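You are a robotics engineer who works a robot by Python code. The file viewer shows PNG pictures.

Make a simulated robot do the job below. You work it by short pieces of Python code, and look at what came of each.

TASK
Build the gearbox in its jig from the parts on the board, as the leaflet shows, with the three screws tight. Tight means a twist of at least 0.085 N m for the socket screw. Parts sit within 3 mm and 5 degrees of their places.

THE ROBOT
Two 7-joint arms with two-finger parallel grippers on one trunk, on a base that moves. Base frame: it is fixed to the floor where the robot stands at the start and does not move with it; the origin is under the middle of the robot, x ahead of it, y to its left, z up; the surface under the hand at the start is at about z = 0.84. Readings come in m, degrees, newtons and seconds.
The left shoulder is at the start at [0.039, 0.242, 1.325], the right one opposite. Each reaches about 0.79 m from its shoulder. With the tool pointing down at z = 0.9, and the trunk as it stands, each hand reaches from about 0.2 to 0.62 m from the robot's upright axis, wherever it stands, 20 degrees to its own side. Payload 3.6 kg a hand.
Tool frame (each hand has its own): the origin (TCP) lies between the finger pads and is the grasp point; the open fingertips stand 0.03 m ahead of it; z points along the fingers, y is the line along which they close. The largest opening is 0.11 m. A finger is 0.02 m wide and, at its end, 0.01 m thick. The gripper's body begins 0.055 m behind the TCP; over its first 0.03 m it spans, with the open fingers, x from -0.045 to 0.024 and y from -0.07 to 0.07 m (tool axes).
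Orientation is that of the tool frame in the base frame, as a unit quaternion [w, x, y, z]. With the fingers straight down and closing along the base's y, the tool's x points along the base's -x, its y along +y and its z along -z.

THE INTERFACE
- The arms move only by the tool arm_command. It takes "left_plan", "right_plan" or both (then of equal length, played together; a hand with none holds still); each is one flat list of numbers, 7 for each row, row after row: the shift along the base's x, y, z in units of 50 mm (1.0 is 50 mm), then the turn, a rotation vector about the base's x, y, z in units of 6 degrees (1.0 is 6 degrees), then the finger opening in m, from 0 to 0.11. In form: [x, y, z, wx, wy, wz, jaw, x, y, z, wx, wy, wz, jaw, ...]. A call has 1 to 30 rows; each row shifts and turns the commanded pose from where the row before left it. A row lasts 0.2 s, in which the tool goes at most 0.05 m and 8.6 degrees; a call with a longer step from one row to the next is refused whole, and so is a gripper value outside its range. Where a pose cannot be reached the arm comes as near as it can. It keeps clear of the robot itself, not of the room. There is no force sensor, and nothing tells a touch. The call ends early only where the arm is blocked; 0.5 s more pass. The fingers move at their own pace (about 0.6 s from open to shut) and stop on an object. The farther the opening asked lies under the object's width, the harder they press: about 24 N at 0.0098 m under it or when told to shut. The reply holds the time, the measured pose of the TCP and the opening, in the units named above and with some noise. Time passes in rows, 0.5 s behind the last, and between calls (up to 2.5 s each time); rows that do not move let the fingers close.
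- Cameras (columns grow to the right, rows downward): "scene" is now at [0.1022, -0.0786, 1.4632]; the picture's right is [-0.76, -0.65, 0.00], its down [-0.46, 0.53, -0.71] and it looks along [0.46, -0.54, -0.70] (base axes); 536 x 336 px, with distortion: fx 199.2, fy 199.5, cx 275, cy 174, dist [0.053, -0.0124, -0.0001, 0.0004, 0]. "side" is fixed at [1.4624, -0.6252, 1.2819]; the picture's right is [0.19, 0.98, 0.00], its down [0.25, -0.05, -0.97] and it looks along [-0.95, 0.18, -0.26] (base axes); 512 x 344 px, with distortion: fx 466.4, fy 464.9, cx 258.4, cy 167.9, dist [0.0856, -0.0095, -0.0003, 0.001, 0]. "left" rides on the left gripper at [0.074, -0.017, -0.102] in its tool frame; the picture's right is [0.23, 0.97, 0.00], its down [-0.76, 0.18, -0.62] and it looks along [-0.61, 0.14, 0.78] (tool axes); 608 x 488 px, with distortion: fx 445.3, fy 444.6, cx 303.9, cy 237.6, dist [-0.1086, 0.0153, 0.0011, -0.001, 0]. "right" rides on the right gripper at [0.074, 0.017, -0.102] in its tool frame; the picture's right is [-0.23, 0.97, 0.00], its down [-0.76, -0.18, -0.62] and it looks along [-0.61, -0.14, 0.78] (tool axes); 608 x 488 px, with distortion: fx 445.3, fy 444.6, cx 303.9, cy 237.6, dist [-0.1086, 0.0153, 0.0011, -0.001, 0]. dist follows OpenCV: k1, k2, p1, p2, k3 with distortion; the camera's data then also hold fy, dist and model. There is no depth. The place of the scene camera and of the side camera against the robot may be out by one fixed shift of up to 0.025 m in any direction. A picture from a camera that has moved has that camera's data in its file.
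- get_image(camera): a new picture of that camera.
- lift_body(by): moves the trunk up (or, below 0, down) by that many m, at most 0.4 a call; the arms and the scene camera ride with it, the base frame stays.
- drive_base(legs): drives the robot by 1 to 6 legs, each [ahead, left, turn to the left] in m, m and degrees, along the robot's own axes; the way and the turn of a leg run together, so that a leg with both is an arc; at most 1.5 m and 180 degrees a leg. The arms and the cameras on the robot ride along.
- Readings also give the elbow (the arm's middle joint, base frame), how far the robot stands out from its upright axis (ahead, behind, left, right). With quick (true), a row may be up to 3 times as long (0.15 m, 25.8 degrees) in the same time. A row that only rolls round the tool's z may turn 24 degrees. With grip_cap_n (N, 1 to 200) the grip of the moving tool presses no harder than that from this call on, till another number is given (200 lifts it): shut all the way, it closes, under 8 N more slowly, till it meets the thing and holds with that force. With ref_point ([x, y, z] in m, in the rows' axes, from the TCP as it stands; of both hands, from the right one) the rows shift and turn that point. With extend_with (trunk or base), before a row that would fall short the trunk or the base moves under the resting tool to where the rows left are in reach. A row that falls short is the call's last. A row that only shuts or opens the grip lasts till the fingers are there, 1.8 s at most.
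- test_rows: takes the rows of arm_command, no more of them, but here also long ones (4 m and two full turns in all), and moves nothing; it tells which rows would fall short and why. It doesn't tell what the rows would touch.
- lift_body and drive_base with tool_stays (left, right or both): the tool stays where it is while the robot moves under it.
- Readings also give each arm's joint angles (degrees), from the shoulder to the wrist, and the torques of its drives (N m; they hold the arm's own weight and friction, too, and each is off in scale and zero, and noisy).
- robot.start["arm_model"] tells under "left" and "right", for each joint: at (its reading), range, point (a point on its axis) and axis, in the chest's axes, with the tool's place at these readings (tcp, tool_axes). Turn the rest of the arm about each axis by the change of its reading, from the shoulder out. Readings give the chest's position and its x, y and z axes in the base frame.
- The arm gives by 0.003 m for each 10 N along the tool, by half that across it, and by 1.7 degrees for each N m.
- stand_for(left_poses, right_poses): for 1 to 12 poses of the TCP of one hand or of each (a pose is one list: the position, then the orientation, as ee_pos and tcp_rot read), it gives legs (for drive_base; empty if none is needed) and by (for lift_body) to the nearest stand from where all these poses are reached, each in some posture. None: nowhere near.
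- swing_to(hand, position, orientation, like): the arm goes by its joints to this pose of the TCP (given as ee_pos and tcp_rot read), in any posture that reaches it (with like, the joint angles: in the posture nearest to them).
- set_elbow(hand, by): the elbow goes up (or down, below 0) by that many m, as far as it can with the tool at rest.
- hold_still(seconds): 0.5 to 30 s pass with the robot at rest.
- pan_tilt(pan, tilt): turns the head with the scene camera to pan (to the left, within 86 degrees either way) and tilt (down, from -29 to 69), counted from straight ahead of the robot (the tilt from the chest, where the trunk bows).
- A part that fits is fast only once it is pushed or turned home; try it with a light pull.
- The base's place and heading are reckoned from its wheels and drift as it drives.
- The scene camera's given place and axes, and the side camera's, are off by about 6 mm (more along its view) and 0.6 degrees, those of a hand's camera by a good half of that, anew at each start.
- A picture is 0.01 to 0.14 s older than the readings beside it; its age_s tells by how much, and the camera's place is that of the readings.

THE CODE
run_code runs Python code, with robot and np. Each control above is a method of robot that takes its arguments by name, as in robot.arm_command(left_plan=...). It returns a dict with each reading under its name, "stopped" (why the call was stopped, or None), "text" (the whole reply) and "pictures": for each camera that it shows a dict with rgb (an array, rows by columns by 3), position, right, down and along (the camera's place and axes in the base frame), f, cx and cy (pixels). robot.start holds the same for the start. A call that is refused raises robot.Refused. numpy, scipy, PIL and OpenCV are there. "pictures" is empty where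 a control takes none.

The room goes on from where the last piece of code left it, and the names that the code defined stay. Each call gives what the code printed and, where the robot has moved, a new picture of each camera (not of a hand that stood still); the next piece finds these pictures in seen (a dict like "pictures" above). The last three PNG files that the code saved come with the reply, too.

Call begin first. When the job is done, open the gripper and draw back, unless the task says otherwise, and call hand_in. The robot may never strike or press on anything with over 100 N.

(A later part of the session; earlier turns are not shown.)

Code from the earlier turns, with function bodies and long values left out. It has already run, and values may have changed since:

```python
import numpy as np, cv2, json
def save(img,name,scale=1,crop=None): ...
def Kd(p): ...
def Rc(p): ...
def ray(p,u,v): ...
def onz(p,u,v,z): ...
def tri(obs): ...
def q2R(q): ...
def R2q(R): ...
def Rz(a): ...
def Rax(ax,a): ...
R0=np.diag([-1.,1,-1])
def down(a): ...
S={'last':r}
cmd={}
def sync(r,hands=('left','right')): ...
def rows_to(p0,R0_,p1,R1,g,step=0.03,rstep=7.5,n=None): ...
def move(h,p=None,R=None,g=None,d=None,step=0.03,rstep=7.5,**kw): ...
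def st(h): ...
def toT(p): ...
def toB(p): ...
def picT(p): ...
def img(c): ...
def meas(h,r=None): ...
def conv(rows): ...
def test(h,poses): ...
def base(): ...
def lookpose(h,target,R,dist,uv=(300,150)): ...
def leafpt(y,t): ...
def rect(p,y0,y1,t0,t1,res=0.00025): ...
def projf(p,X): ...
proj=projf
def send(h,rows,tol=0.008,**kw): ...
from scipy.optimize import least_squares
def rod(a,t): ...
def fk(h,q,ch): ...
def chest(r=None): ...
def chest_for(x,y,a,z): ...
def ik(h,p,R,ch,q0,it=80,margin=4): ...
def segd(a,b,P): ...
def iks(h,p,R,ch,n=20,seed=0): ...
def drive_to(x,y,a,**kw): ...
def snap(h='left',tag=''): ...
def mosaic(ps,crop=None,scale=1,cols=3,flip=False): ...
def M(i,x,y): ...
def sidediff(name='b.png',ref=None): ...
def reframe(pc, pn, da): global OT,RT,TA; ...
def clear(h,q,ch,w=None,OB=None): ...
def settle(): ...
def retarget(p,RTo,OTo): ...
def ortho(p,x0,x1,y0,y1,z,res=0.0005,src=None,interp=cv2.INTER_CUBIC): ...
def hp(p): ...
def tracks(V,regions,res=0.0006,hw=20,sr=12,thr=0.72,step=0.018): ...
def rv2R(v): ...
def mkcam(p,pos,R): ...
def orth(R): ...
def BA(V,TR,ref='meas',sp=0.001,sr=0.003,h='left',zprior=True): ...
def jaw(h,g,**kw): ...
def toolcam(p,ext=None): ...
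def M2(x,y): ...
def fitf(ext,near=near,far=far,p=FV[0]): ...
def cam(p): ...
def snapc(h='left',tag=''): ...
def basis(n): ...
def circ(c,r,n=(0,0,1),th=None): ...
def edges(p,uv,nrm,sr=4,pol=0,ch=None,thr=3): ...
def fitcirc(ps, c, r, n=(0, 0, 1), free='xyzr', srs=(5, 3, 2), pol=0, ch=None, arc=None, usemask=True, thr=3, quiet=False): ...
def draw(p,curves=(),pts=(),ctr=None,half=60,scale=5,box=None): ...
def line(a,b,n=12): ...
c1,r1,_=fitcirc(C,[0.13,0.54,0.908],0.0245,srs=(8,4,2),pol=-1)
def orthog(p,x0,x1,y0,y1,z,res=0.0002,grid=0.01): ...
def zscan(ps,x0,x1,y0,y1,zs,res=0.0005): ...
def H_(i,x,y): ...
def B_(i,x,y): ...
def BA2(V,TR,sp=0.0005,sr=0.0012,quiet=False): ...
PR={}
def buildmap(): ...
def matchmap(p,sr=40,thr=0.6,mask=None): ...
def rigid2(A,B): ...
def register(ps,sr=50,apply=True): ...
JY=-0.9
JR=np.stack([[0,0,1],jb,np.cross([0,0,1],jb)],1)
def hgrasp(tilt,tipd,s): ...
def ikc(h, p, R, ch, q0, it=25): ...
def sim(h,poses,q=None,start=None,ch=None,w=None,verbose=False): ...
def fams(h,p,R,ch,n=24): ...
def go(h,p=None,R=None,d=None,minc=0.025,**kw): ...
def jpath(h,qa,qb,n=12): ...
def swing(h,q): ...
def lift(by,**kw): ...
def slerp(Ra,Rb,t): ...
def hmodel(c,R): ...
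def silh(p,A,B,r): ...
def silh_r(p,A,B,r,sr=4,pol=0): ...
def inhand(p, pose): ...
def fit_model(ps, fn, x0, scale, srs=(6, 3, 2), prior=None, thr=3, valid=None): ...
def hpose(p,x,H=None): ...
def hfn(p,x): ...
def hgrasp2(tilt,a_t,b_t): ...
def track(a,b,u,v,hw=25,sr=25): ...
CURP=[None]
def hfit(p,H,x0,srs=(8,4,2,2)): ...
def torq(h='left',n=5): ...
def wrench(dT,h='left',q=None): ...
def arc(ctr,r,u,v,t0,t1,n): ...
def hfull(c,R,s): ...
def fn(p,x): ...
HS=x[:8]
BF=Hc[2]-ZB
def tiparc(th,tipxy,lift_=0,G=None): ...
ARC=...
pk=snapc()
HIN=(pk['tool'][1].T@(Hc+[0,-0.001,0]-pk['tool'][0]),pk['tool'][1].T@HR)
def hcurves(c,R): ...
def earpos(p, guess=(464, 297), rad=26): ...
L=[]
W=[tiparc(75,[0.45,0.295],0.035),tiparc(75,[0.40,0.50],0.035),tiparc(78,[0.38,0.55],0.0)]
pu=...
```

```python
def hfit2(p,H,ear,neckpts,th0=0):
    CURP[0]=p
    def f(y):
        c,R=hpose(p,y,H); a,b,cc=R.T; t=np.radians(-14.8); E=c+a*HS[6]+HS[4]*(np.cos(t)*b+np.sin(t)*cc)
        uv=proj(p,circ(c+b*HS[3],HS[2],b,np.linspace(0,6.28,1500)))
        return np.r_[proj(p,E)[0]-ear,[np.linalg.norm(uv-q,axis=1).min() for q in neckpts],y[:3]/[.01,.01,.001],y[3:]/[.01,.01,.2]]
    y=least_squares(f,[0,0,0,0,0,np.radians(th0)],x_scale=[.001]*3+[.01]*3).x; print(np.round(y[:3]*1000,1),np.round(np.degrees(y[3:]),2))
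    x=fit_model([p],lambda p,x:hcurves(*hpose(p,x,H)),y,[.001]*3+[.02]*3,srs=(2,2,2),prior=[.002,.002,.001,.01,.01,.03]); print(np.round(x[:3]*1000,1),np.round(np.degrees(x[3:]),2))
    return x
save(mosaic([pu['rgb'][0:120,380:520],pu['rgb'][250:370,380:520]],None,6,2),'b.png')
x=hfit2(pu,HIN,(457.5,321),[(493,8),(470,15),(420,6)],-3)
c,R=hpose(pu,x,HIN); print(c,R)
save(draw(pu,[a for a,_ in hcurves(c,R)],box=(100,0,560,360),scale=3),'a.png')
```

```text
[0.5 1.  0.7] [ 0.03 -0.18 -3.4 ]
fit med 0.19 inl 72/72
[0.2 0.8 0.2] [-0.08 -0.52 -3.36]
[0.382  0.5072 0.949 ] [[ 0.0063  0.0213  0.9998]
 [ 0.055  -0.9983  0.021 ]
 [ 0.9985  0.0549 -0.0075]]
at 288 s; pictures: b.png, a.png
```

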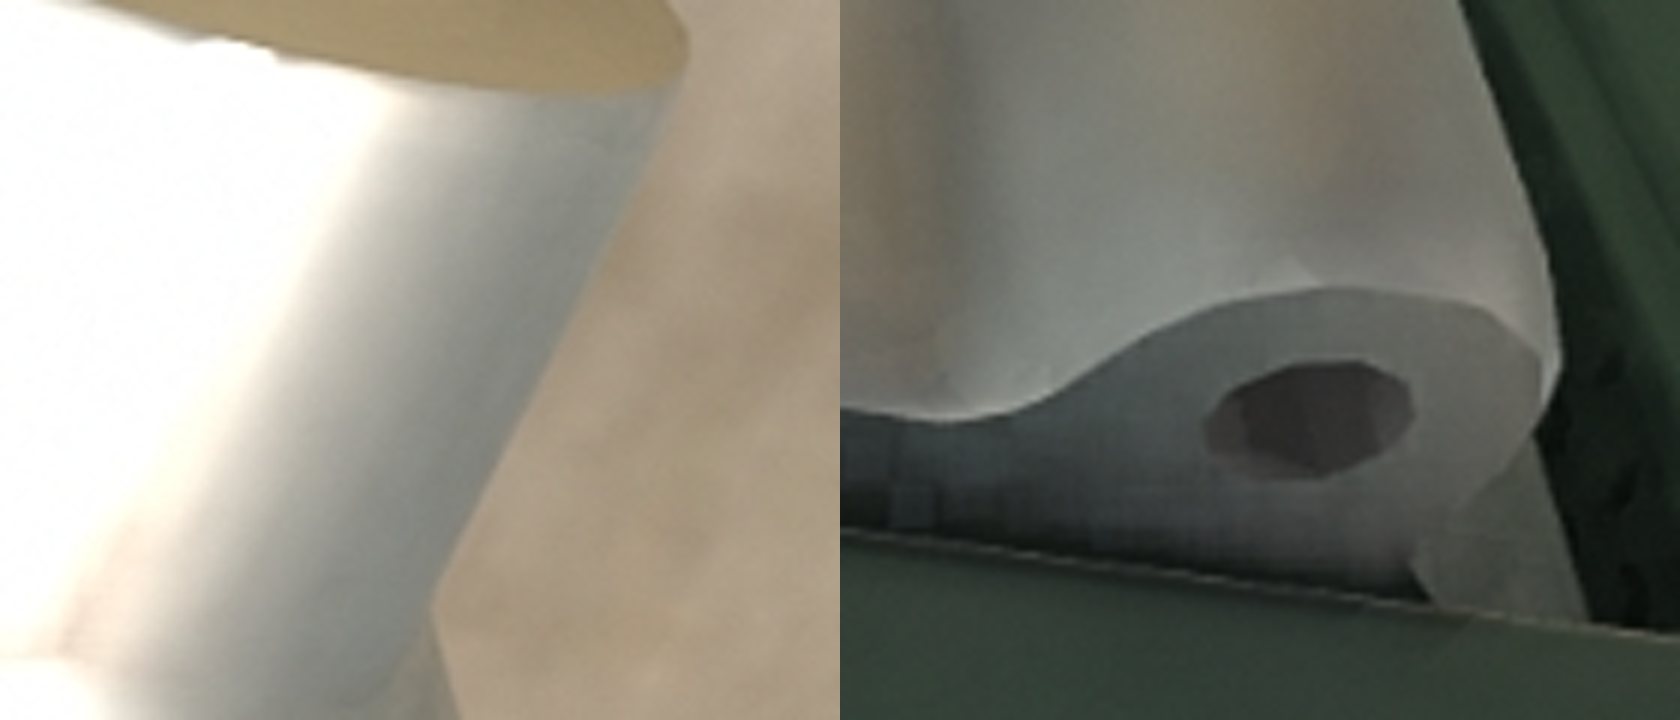

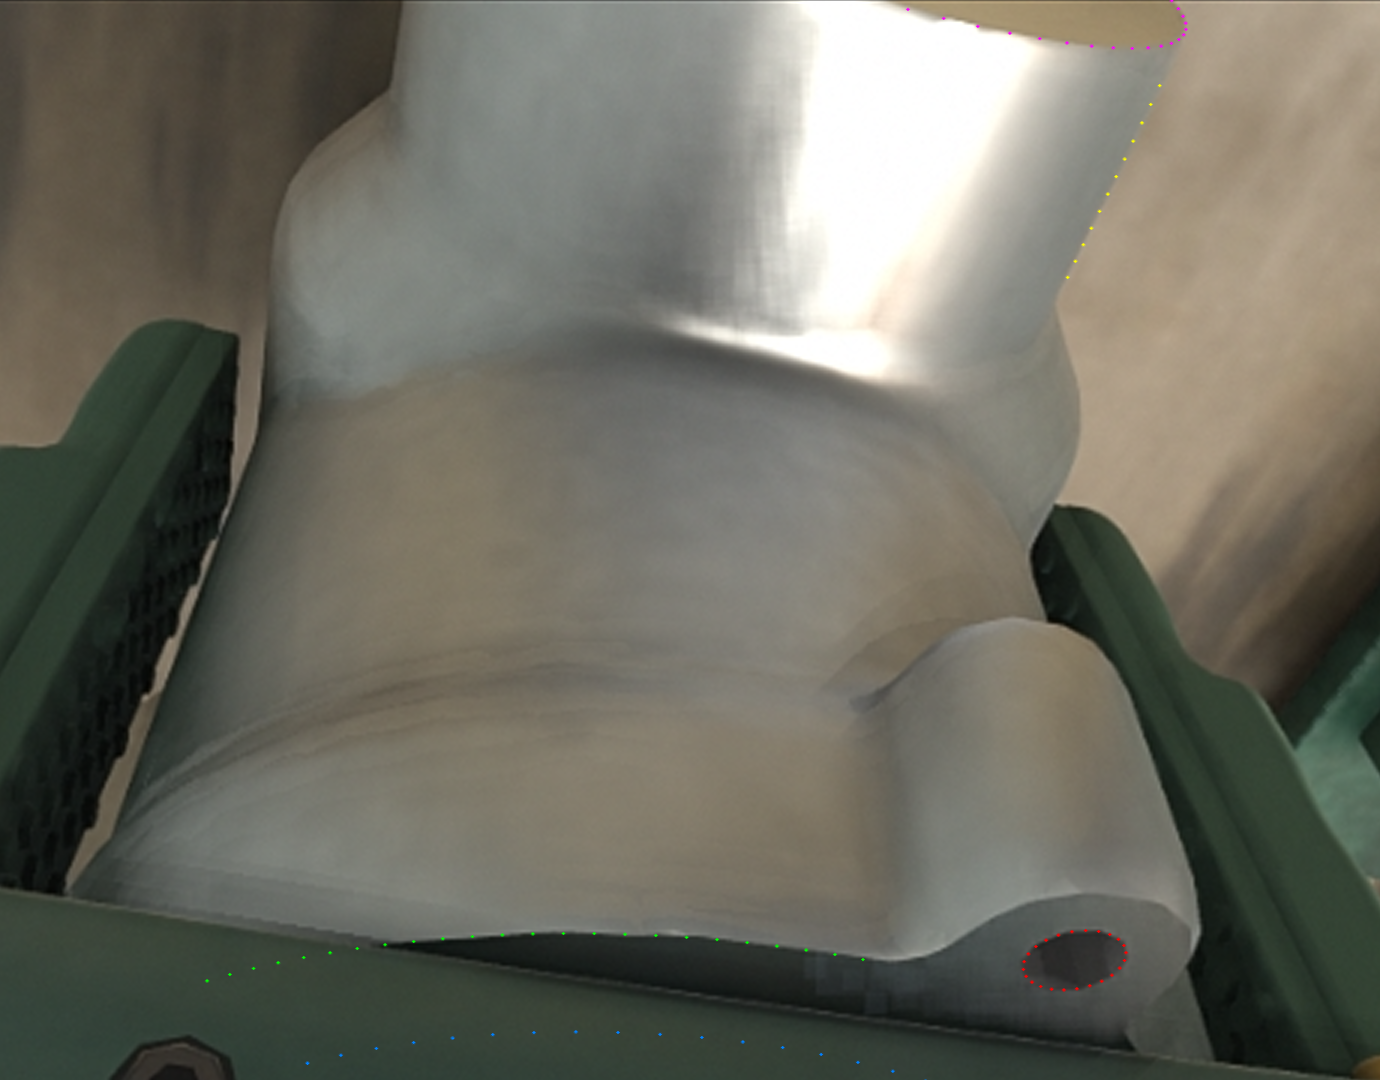

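```python
HIN2=(HIN[0]+HIN[1]@x[:3],HIN[1]@rv2R(x[3:6]))
def toolfor(c,R,H): Rt=R@H[1].T; return c-Rt@H[0],Rt
Jc=np.array([0.1295,0.5344,0.955])
go('left',*toolfor(np.array([0.36,0.55,0.96]),Rz(-45)@JR,HIN2),step=0.012,rstep=3); st('left'); print(earpos(snapc()))
lift(0.13); st('left'); print(earpos(snapc()))
W=[toolfor(np.array([0.28,0.58,1.09]),JR,HIN2),toolfor(Jc+[0,0.02,0.135],JR,HIN2),toolfor(Jc+[0,0,0.06],JR,HIN2),toolfor(Jc,JR,HIN2)]
print(sim('left',W,verbose=True,w=0.083),test('left',W))
```

```text
left p [0.3703 0.5435 0.9879] err mm [ 3.8 -0.6 -2.2] rot [ 0.14  0.08 -0.18] w 0.0825 J [101.4, 109.6, -78.0, 95.7, -139.0, 136.0, -40.5] t 291.9
(456, 322, 0.82)
chest [-0.3053  0.5481  1.2519] None []
left p [0.3691 0.5424 1.1192] err mm [0. 0. 0.] rot [0. 0. 0.] w 0.0825 J [36.9, 113.2, -44.1, 90.6, -102.2, 103.5, -23.9] t 293.9
(455, 324, 0.79)
   [ 54. 126. -61. 112. -95.  95.  29.] [0.14 0.81 1.37] True 0.134
   [ 64. 130. -58. 142. -95.  95.  57.] [0.12 0.84 1.36] False 0.064
   [  61.  120.  -71.  142. -107.   83.   70.] [0.16 0.81 1.33] False 0.025
   [  57.  114.  -81.  142. -116.   72.   78.] [0.18 0.78 1.32] True 0.022
(False, 0.022, array([  57.,  114.,  -81.,  142., -116.,   72.,   78.]), 2) left hand would fall short: row 5 (row 5: joint 4 at its end (1 is at the shoulder); short by 0.059 m and 0.0 degrees; another posture of the arm reaches the last pose; with extend_with the robot looks for a place from which the rows are in reach)
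at 294 s; pictures: scene, right, left, side
```

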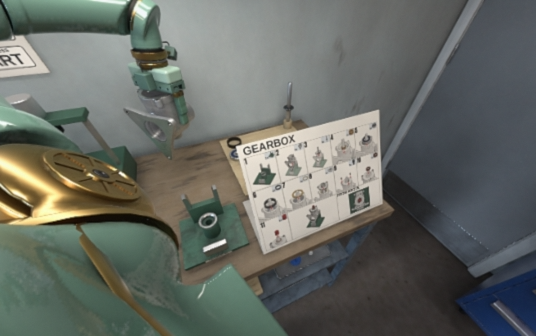

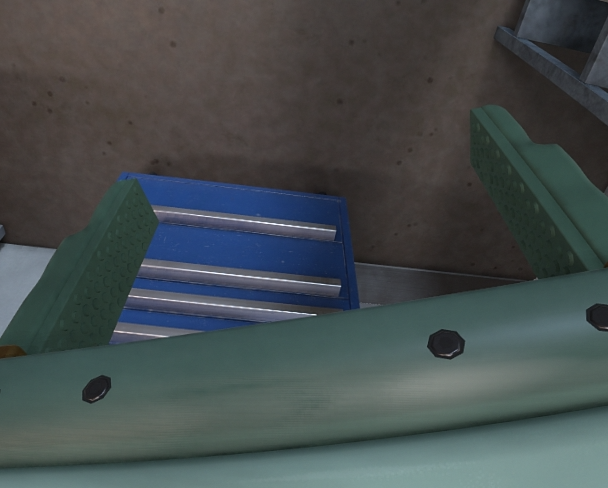

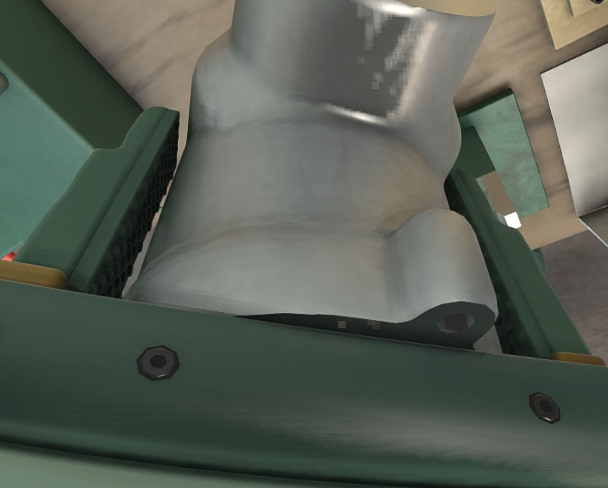

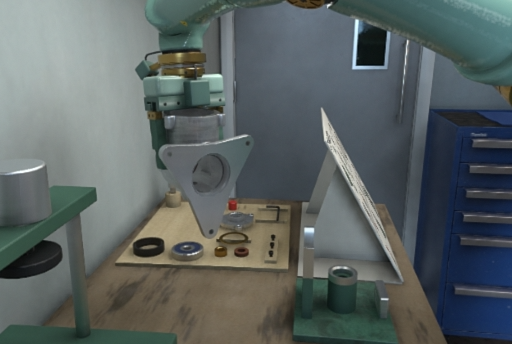

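```python
b,a=base()
for z in (1.40,1.45,1.5):
    ch=chest_for(b[0],b[1],a,z); q,ok=ikc('left',*cmd['left'],ch,S['last']['left_joint angles'],60); print(z,sim('left',W,q=q,ch=ch,w=0.083))
lift(0.22,tool_stays='left'); st('left'); print(earpos(snapc()))
print(sim('left',W,verbose=True,w=0.083),test('left',W))
```

```text
1.4 (True, 0.022, array([  29.,   92.,  -81.,  123., -130.,   52.,   96.]), 5)
1.45 (True, 0.022, array([  25.,   84.,  -81.,  114., -133.,   48.,   97.]), 10)
1.5 (True, 0.022, array([  22.,   76.,  -82.,  104., -133.,   45.,   97.]), 16)
chest [-0.3173  0.578   1.4709] None []
left p [0.3685 0.5434 1.1186] err mm [0. 0. 0.] rot [0. 0. 0.] w 0.0825 J [26.6, 89.5, -57.6, 77.9, -103.8, 76.7, -11.4] t 297.9
(455, 325, 0.8)
   [ 22. 104. -68. 101. -90.  53.  48.] [0.21 0.75 1.52] True 0.134
   [  18.  103.  -66.  131. -122.   52.   92.] [0.21 0.75 1.52] True 0.066
   [  16.   89.  -67.  119. -130.   54.   94.] [0.22 0.73 1.44] True 0.029
   [  14.   80.  -69.  109. -133.   50.   94.] [0.21 0.72 1.39] True 0.022
(True, 0.022, array([  14.,   80.,  -69.,  109., -133.,   50.,   94.]), 13) every row is in reach
at 298 s; pictures: scene, right, side
```

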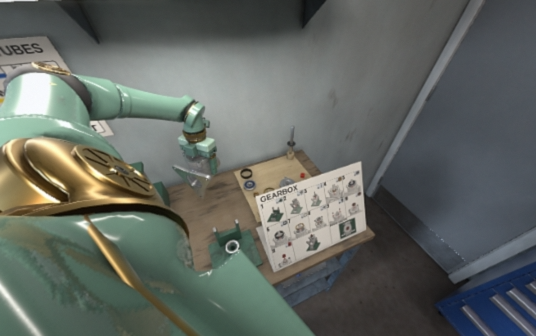

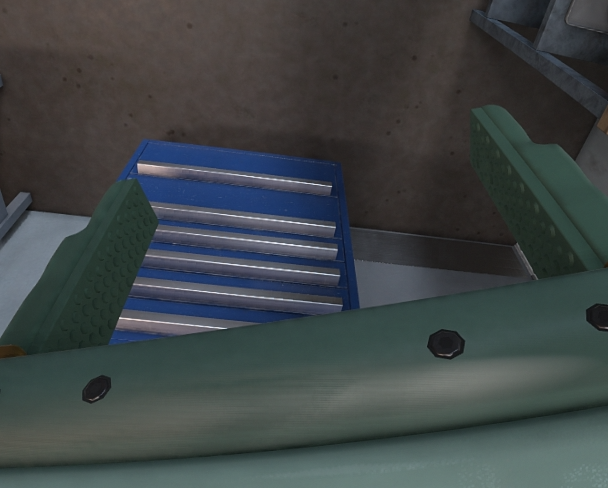

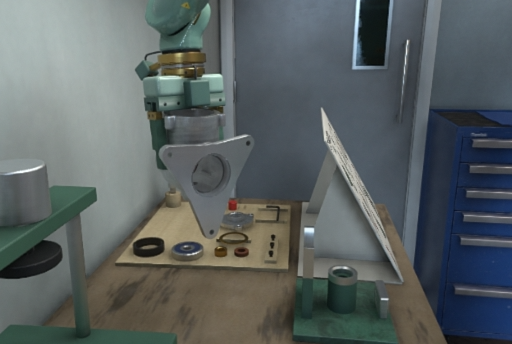

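```python
ps=img('scene')
def onx(p,u,v,x): r=ray(p,u,v); return p['position']+r*(x-p['position'][0])/r[0]
print(onx(ps,100,42,0.6),onx(ps,303,27,0.6),onx(ps,40,0,0.6),onx(ps,322,0,0.6))
go('left',*W[0],step=0.015,rstep=3); go('left',*W[1],step=0.012); st('left')
go('left',*W[2],step=0.008,minc=0.015); settle(); st('left'); pv=snapc(); print(earpos(pv))
x=hfit2(pv,HIN2,earpos(pv)[:2],[(494,8),(470,16)],0); c,R=hpose(pv,x,HIN2); print(c,R,'boss',c-R[:,0]*0.049)
# side camera: fit its pose to known circles and corners
sv=img('side')
PRONG=[Rz(JY)@[0.0535+dx,dy,0]+[0.1295,0.5344,0.9735] for dy in(0.035,0.0433,-0.035,-0.0433) for dx in(-0.008,0.008)]
save(draw(pv,[a for a,_ in hcurves(c,R)]+[np.array(PRONG),circ(c1,r1)],box=(0,0,608,360),scale=2.4),'a.png')
save(draw(sv,[circ(c1,r1),circ(*PR['bear_blue']),circ(*PR['ring']),np.array(PRONG)],box=(110,130,420,344),scale=5),'b.png')
```

```text
[0.6    0.6796 1.4554] [0.6    0.0162 1.449 ] [0.6    0.7519 1.5452] [ 0.6    -0.0556  1.5219]
left p [0.1382 0.558  1.1217] err mm [-0.   3.2  1.6] rot [ 0.08 -0.06 -0.05] w 0.0825 J [25.1, 102.9, -72.4, 131.1, -122.4, 53.8, 90.6] t 305.2
left p [0.1378 0.5345 1.0459] err mm [-0.4 -0.3  0.8] rot [ 0.08 -0.06 -0.05] w 0.0825 J [22.2, 88.8, -73.9, 119.4, -130.0, 53.1, 94.0] t 308.0
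(454, 328, 0.67)
[0.9 0.2 0.5] [ 0.2   0.02 -0.39]
fit med 0.14 inl 25/27
[-0.   0.7 -0. ] [ 0.02 -0.29 -0.97]
[0.1305 0.5352 1.0161] [[-0.0167  0.9997  0.0168]
 [ 0.0047 -0.0167  0.9998]
 [ 0.9999  0.0167 -0.0044]] boss [0.1313 0.535  0.9671]
at 308 s; pictures: scene, left, side, a.png, b.png
```

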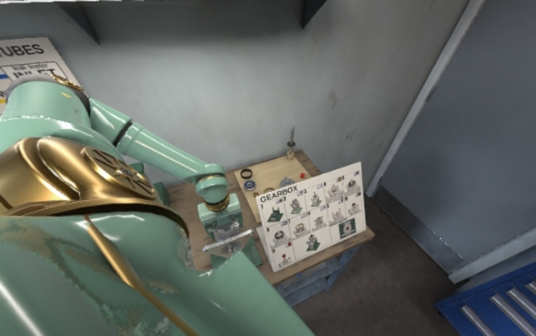

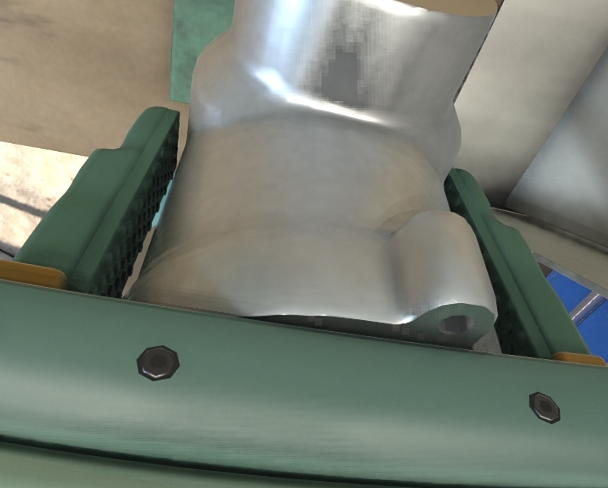

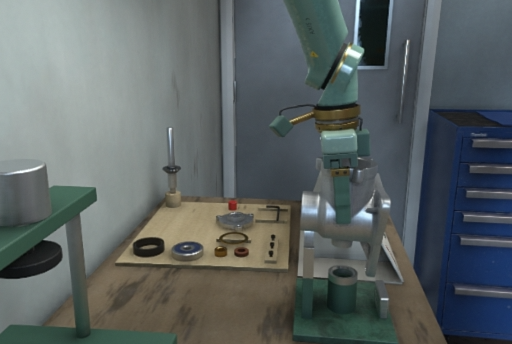

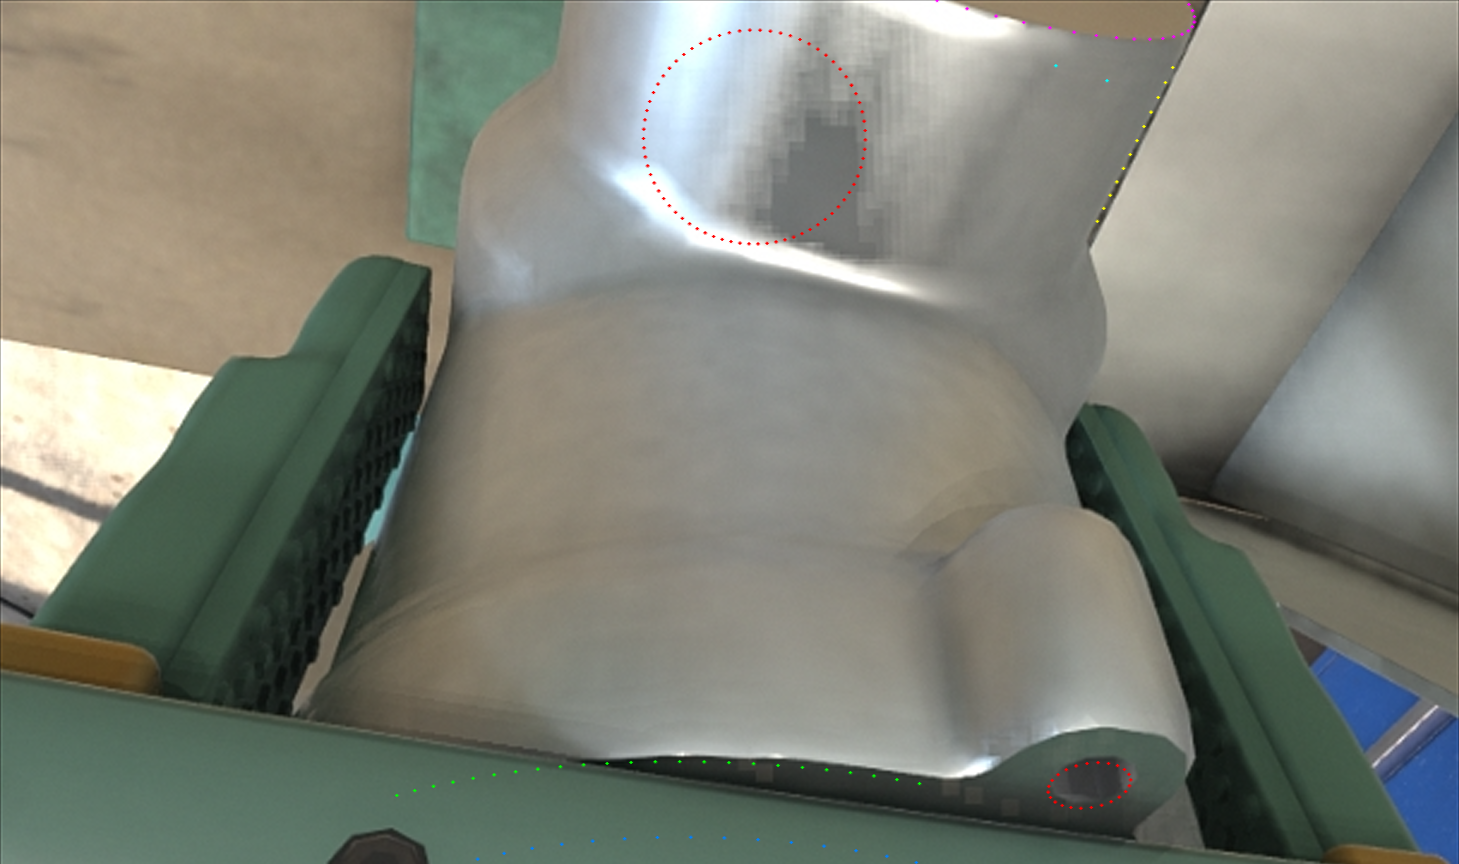

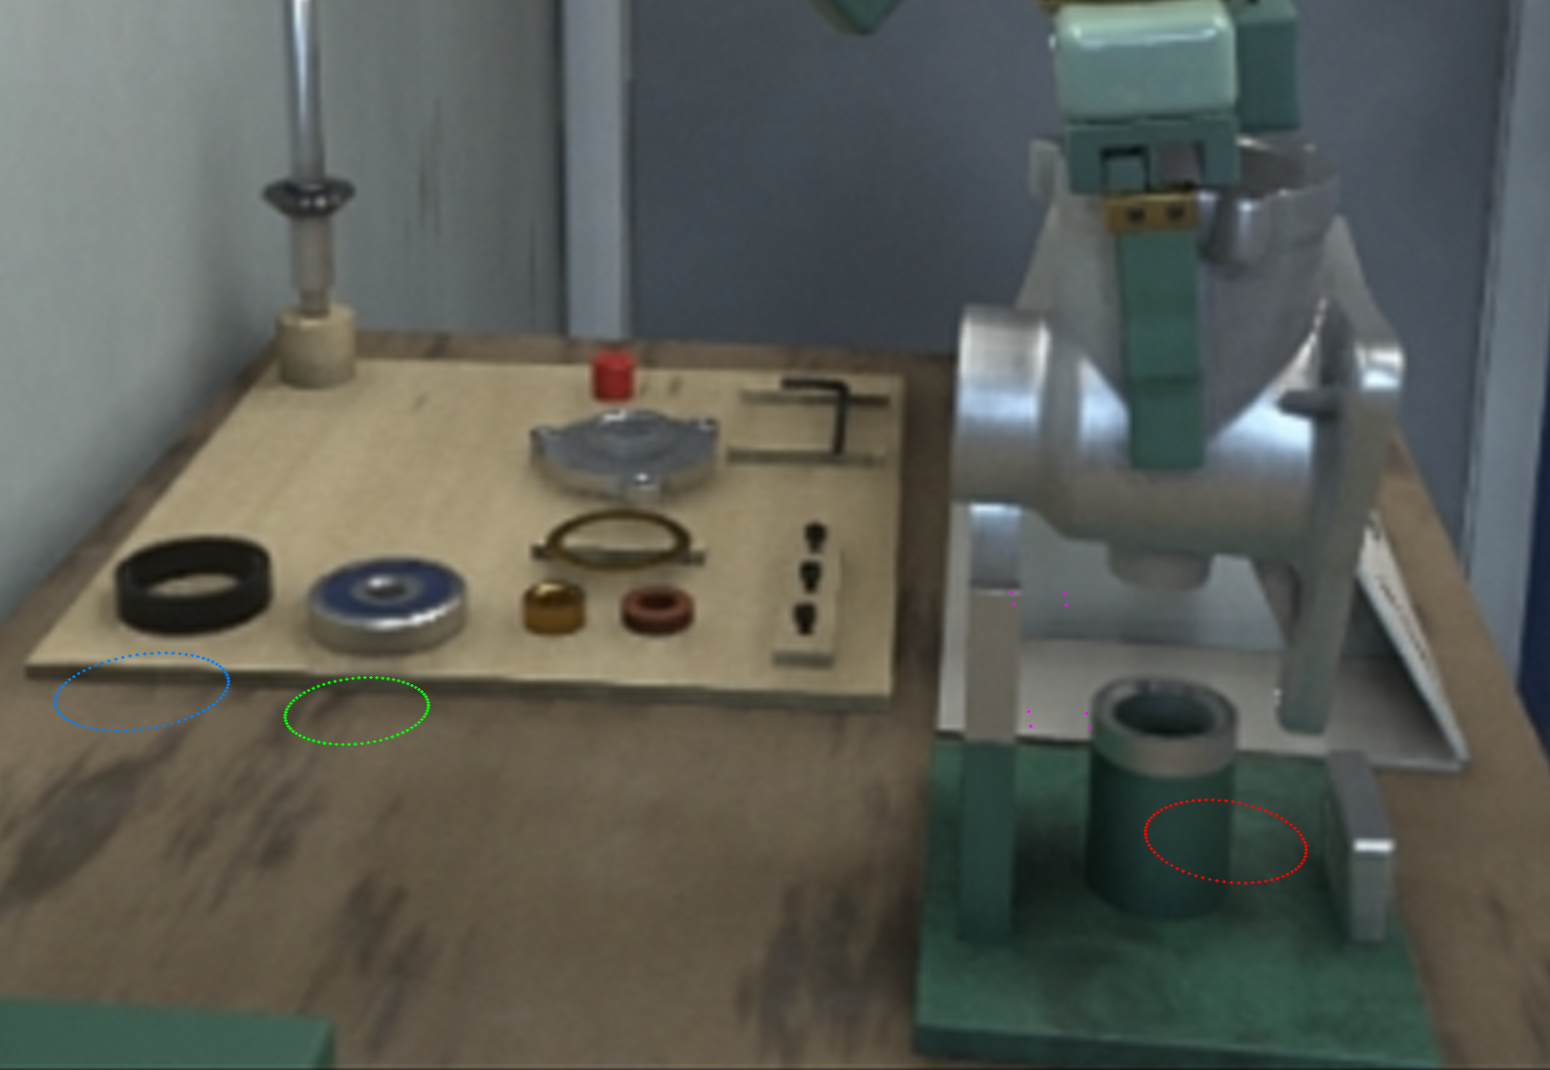

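```python
def S5(x,y): return (110+(x+.5)/5-.5,130+(y+.5)/5-.5)
PP=[([0.1295,0.5344,0.9159],S5(1164,712)),([0.4242,0.3667,0.8648],S5(386,588)),([0.5083,0.3553,0.8661],S5(192,569)),([0.3155,0.3543,0.858],S5(658,601)),([0.3398,0.2947,0.8594],S5(618,542)),([0.5345,0.078,0.952],S5(310,190)),([0.1835,0.573,0.9735],S5(994,592)),([0.0685,0.563,0.887],S5(1373,845))]
def f(y):
    q=mkcam(sv,sv['position']+y[:3],rv2R(y[3:])@Rc(sv)); return np.concatenate([proj(q,X)[0]-u for X,u in PP])
s_=least_squares(f,np.zeros(6),x_scale=.01); y=s_.x; print(y,np.round(s_.fun,1))
def fn(p,y):
    Rr=rv2R(y[3:]); o=sv['position']; T_=lambda X:(X-o-y[:3])@Rr+o
    return [(T_(arc(np.array(c1),0.023,np.array([1.,0,0]),np.array([0,1.,0]),0,355,40)),0),(T_(circ(*PR['bear_blue'])),0),(T_(circ(*PR['shim'])),0)]
SIDE=(sv['position']+y[:3],rv2R(y[3:])@Rc(sv))
def side(): p=img('side'); return mkcam(p,*SIDE)
def hside(c,R):
    a,b,cc=R.T
    return [circ(c-a*0.049,0.0157,a),circ(c+b*HS[3],HS[2],b),circ(c+a*HS[6],HS[0],a),np.vstack([line(c+R@[-0.0995,-BF,0],c+R@[0.039,-BF,s_*0.076],20) for s_ in(1,-1)])]
save(draw(side(),hside(c,R)+[circ(c1,r1),np.array(PRONG)],box=(280,140,410,330),scale=6),'b.png')
```

```text
[-0.0535  0.0529 -0.0064  0.012  -0.0038  0.0594] [-0.3 -0.6  0.3  0.7  0.2  0.2  0.1  0.5  0.6 -0.8 -0.6 -0.3  0.3 -0.9 -0.4  1.2]
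at 308 s; pictures: b.png
```

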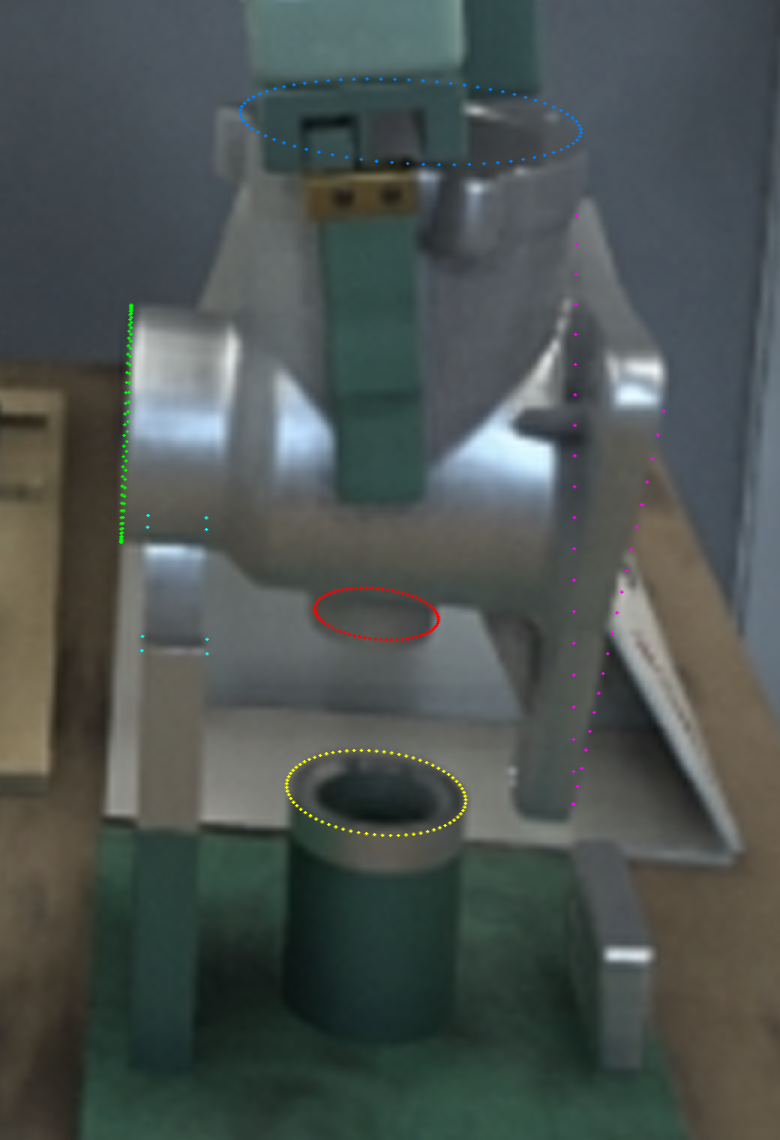

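```python
HIN3=(HIN2[0]+HIN2[1]@x[:3],HIN2[1]@rv2R(x[3:6]*[1,0.5,0.9]))
for dz in(0.04,0.016):
    move('left',*toolfor(Jc+[-0.0002,-0.0003,dz],JR,HIN3),step=0.004,rstep=1); settle(); st('left'); pv=snapc(); print(earpos(pv))
c,R=inhand(pv,HIN3); print(c,c-R[:,0]*0.05)
save(draw(side(),hside(c,R)+[circ(c1,r1)],box=(285,180,405,330),scale=7),'b.png')
```

```text
left p [0.1366 0.534  1.0262] err mm [-1.2 -0.4  1.2] rot [ 0.17 -0.09  0.28] w 0.0825 J [21.2, 85.7, -74.5, 115.9, -130.0, 52.0, 93.7] t 310.2
(454, 328, 0.68)
left p [0.137  0.5349 1.0014] err mm [-0.8  0.5  0.4] rot [ 0.17 -0.09  0.28] w 0.0825 J [20.0, 82.1, -75.1, 111.5, -131.0, 50.2, 93.9] t 312.4
(454, 328, 0.71)
[0.1283 0.5351 0.9714] [0.1284 0.5353 0.9214]
at 312 s; pictures: scene, left, side, b.png
```

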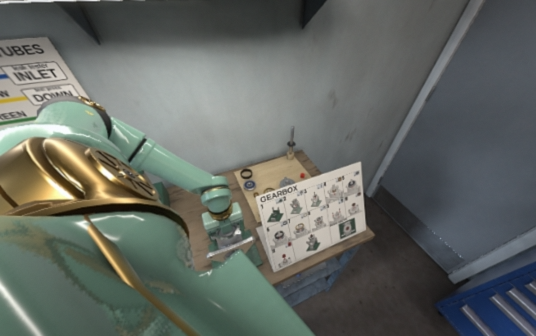

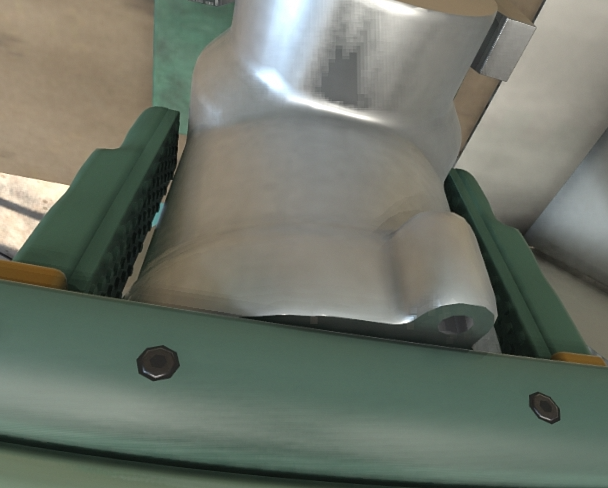

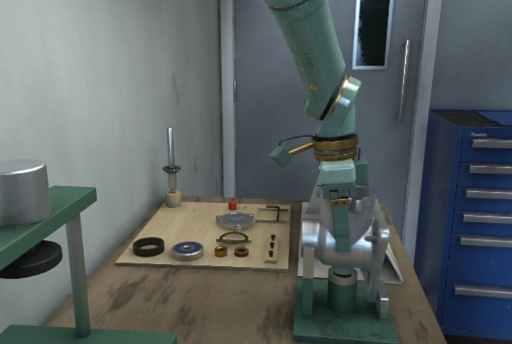

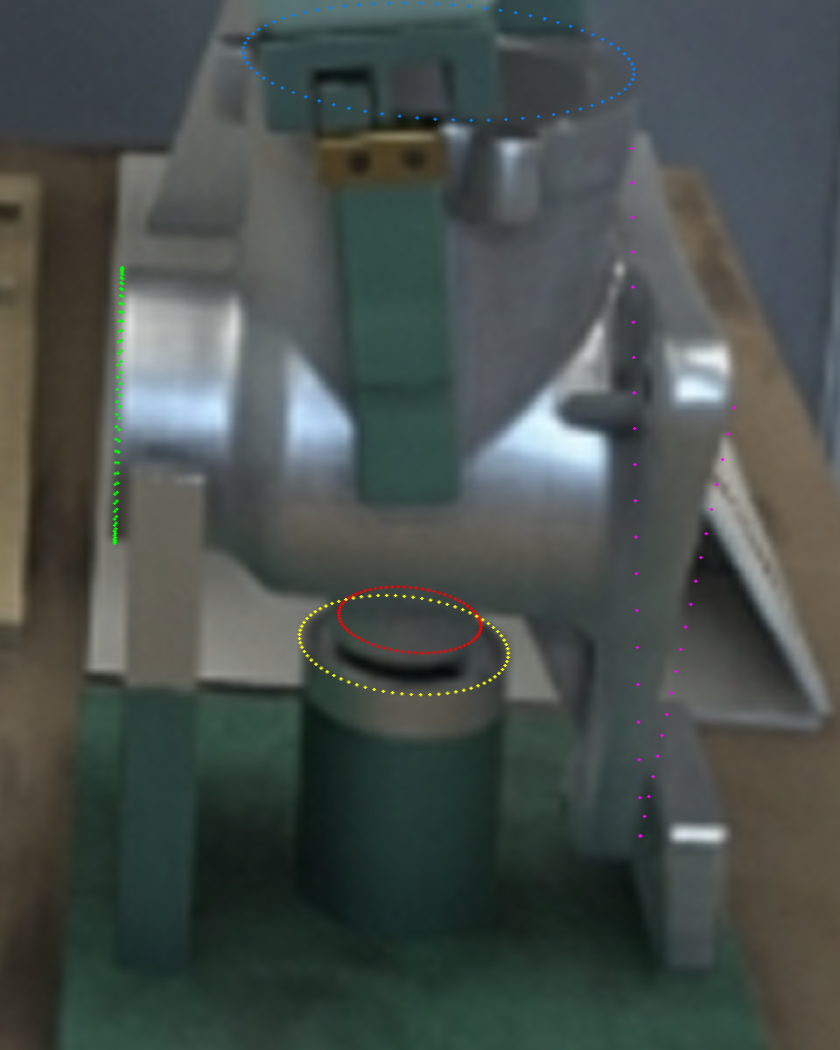

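```python
for dz in(0.005,0.005,0.003,0.002,0.002,0.002):
    move('left',d=[0,0,-dz],step=0.0015); T,_=torq(n=2); pv=snapc(); c,R=inhand(pv,HIN3)
    print(np.round(c*1000,1),'err',np.round((meas('left')[0]-cmd['left'][0])*1000,1),earpos(pv),np.round(T,1))
save(draw(side(),hside(c,R)+[circ(c1,r1)],box=(285,180,405,330),scale=6),'b.png')
```

```text
[128.6 534.7 967.1] err [-1.   0.4  1.1] (454, 328, 0.67) [ 6.2 11.7  5.   3.2  0.3  0.4  0.1]
[127.9 534.4 961.2] err [-1.   0.4  0. ] (453, 326, 0.69) [ 5.5 12.5  4.7  3.   0.3  0.7  0. ]
[127.3 534.4 959.1] err [-1.3 -0.4  0.9] (453, 322, 0.66) [ 6.1 13.1  4.8  3.1  0.2  0.5  0. ]
[127.8 534.4 958.7] err [-0.9 -0.5  2.5] (453, 320, 0.69) [ 6.  11.4  4.6  3.8  0.3  0.3  0. ]
[129.  534.7 958.6] err [ 0.3 -0.5  4.6] (453, 320, 0.7) [ 3.7 10.5  3.   3.2  0.3  0.6  0. ]
[129.2 534.6 958.1] err [ 0.4 -0.4  6.5] (453, 320, 0.73) [2.9 9.4 2.2 2.9 0.2 0.5 0. ]
at 323 s; pictures: scene, left, side, b.png
```

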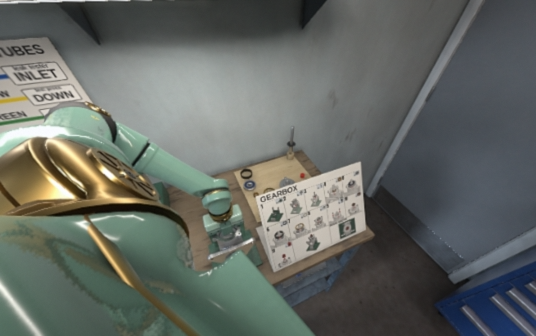

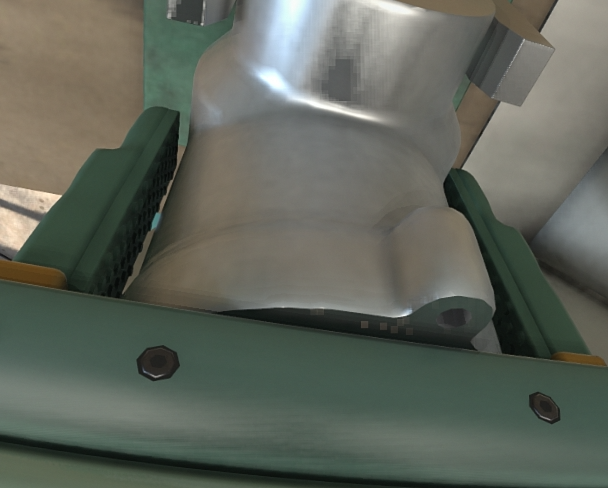

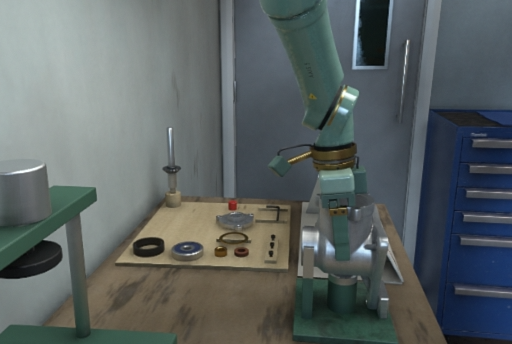

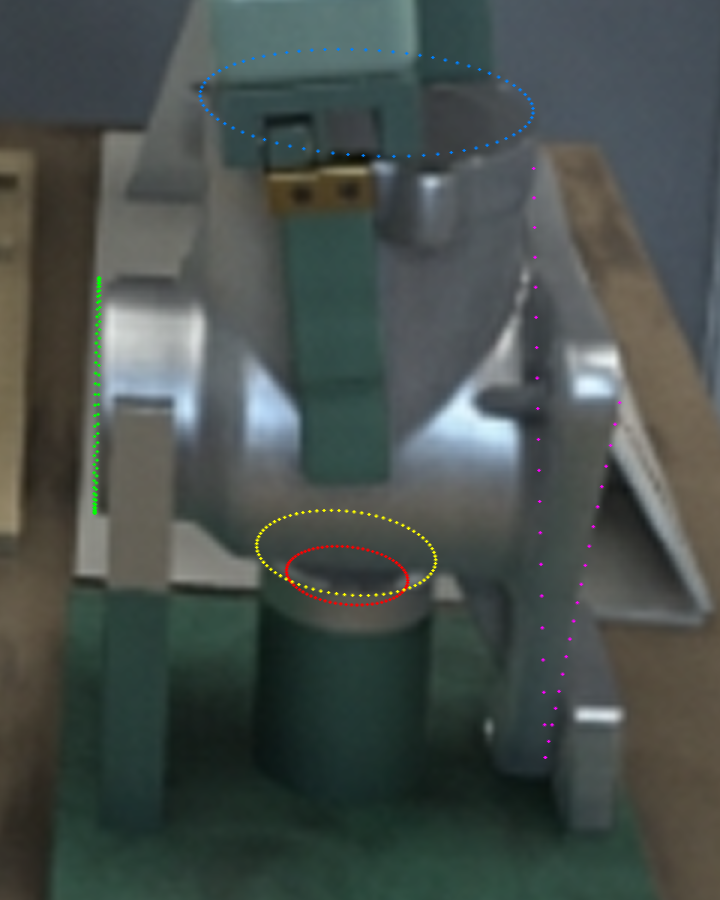

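```python
move('left',d=[0,0,0.003],step=0.002); jaw('left',0.086); jaw('left',0.11); settle()
move('left',d=[0,0.0,0.03],step=0.008); move('left',d=[0,0.005,0.08],step=0.015); st('left')
HV2=[]
for yaw,pit,tg_,dist in[(180,-12,[0.13,0.535,1.0],0.27),(-135,-5,[0.13,0.535,1.0],0.27),(-90,-15,[0.13,0.535,0.99],0.27)]:
    R=Rz(yaw)@Rax([0,1,0],pit)@R0; pp=lookpose('left',tg_,R,dist,(300,150))
    try: go('left',pp,R)
    except RuntimeError as e:
        if str(e)!='plan': raise
        continue
    settle(); HV2.append(snapc()); st('left')
c0=np.array([0.1295,0.5344,0.958])
save(mosaic([draw(p,[a for a,_ in hfull(c0,JR,HS)],box=(100,0,520,330),scale=1.9) for p in HV2],cols=2),'a.png')
```

```text
left p [0.1371 0.5412 1.0957] err mm [-0.7  1.8  0.7] rot [ 0.2  -0.25  0.44] w 0.1096 J [22.5, 96.4, -70.1, 126.4, -124.5, 55.5, 91.5] t 329.3
left p [0.2065 0.5454 1.127 ] err mm [1.6 1.2 2. ] rot [ 0.11 -0.22 -0.1 ] w 0.1096 J [24.9, 102.0, -67.5, 113.8, -96.6, 56.5, 62.0] t 330.9
left p [0.1647 0.5847 1.1341] err mm [-0.6  1.4  0.9] rot [ 0.2  -0.2  -0.05] w 0.1096 J [28.8, 111.2, -80.1, 131.2, -118.2, 42.9, 132.7] t 333.1
left p [0.1216 0.6179 1.1115] err mm [0.7 1.6 0.6] rot [ 0.19  0.02 -0.14] w 0.1096 J [80.1, 125.6, -133.0, 137.5, -141.8, 44.3, 172.6] t 335.5
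at 335 s; pictures: scene, left, side, a.png
```

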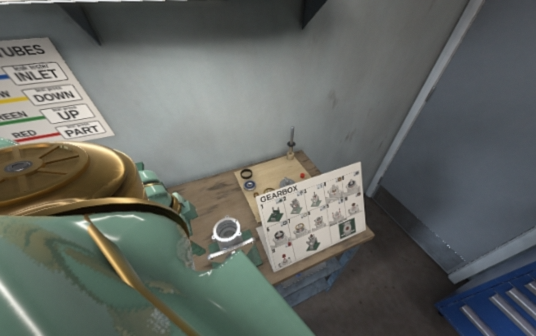

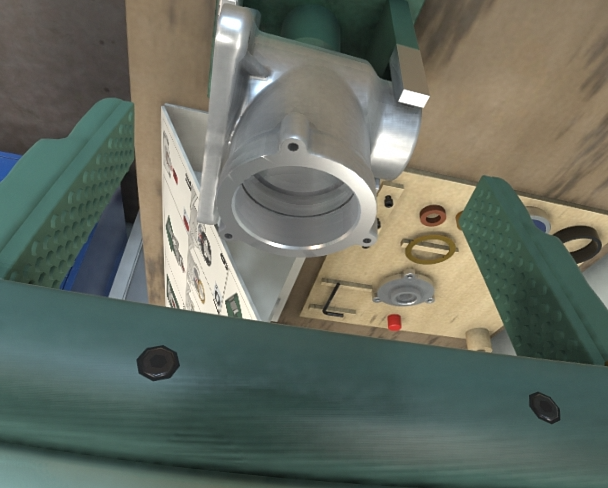

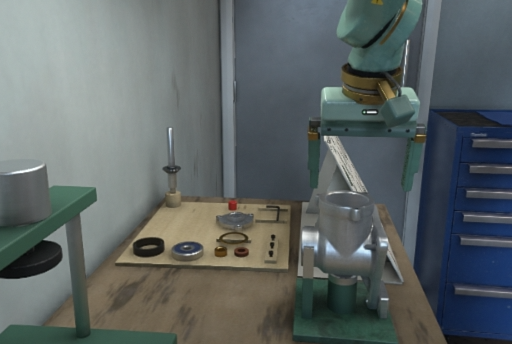

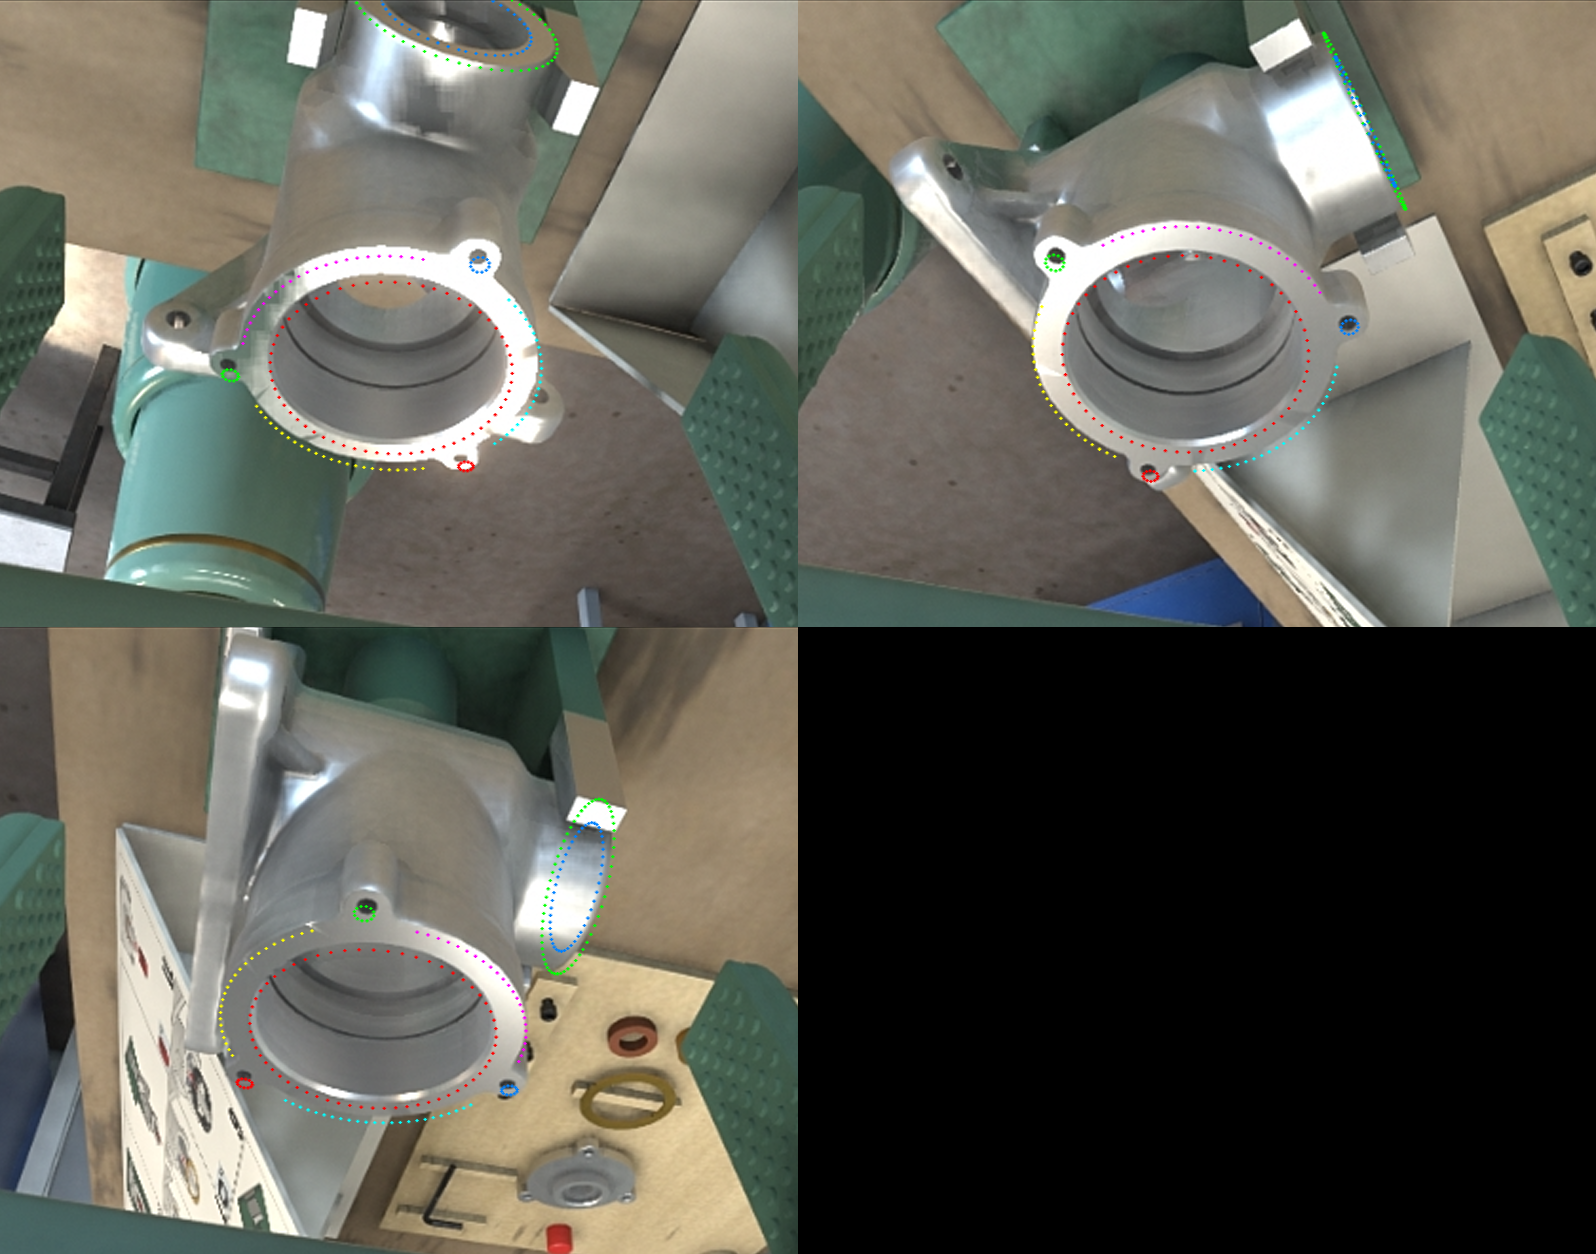

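```python
def hfn(p,x): 
    k=[i for i,v in enumerate(HV2) if v is p][0]; Ls=hfull(c0+x[:3]+x[6+3*k:9+3*k],rv2R(x[3:6])@JR,HS); return Ls if k==0 else Ls[:7]
x=fit_model(HV2,hfn,np.r_[0.0005,0,-0.002,np.zeros(12)],[.001]*3+[.01]*3+[.001]*9,srs=(5,3,2,2),prior=[.01]*3+[.05]*3+[.0004]*9)
HJ=(c0+x[:3],rv2R(x[3:6])@JR); print(HJ[0]*1000,np.degrees(x[3:6]),np.round(x[6:]*1000,1),'opening',(HJ[0]+HJ[1][:,0]*HS[6])*1000)
for p in HV2:
    try: register([p],sr=8,apply=False)
    except Exception as e: print(e)
save(mosaic([draw(p,[a for a,_ in hfull(*HJ,HS)]+[np.array(PRONG)],box=(150,0,480,280),scale=2.4) for p in HV2[:2]],cols=2),'a.png')
save(draw(side(),hside(*HJ)+[circ(c1,r1)],box=(285,180,405,330),scale=5),'b.png')
```

```text
fit med 0.13 inl 533/549
[129.3309 535.1478 955.6041] [ 0.1125  0.0696 -0.7624] [ 0.2  0.4 -0.7 -0.  -0.2  0.1 -0.2 -0.2  0.3] opening [ 129.4321  534.9819 1039.791 ]
reg 67 / 67 shift [0.5 0.8] yaw -0.08 rms 0.31
reg 48 / 51 shift [-0.1  0.5] yaw 0.29 rms 0.59
reg 141 / 141 shift [-0.6  0.1] yaw 0.21 rms 0.45
at 335 s; pictures: a.png, b.png
```

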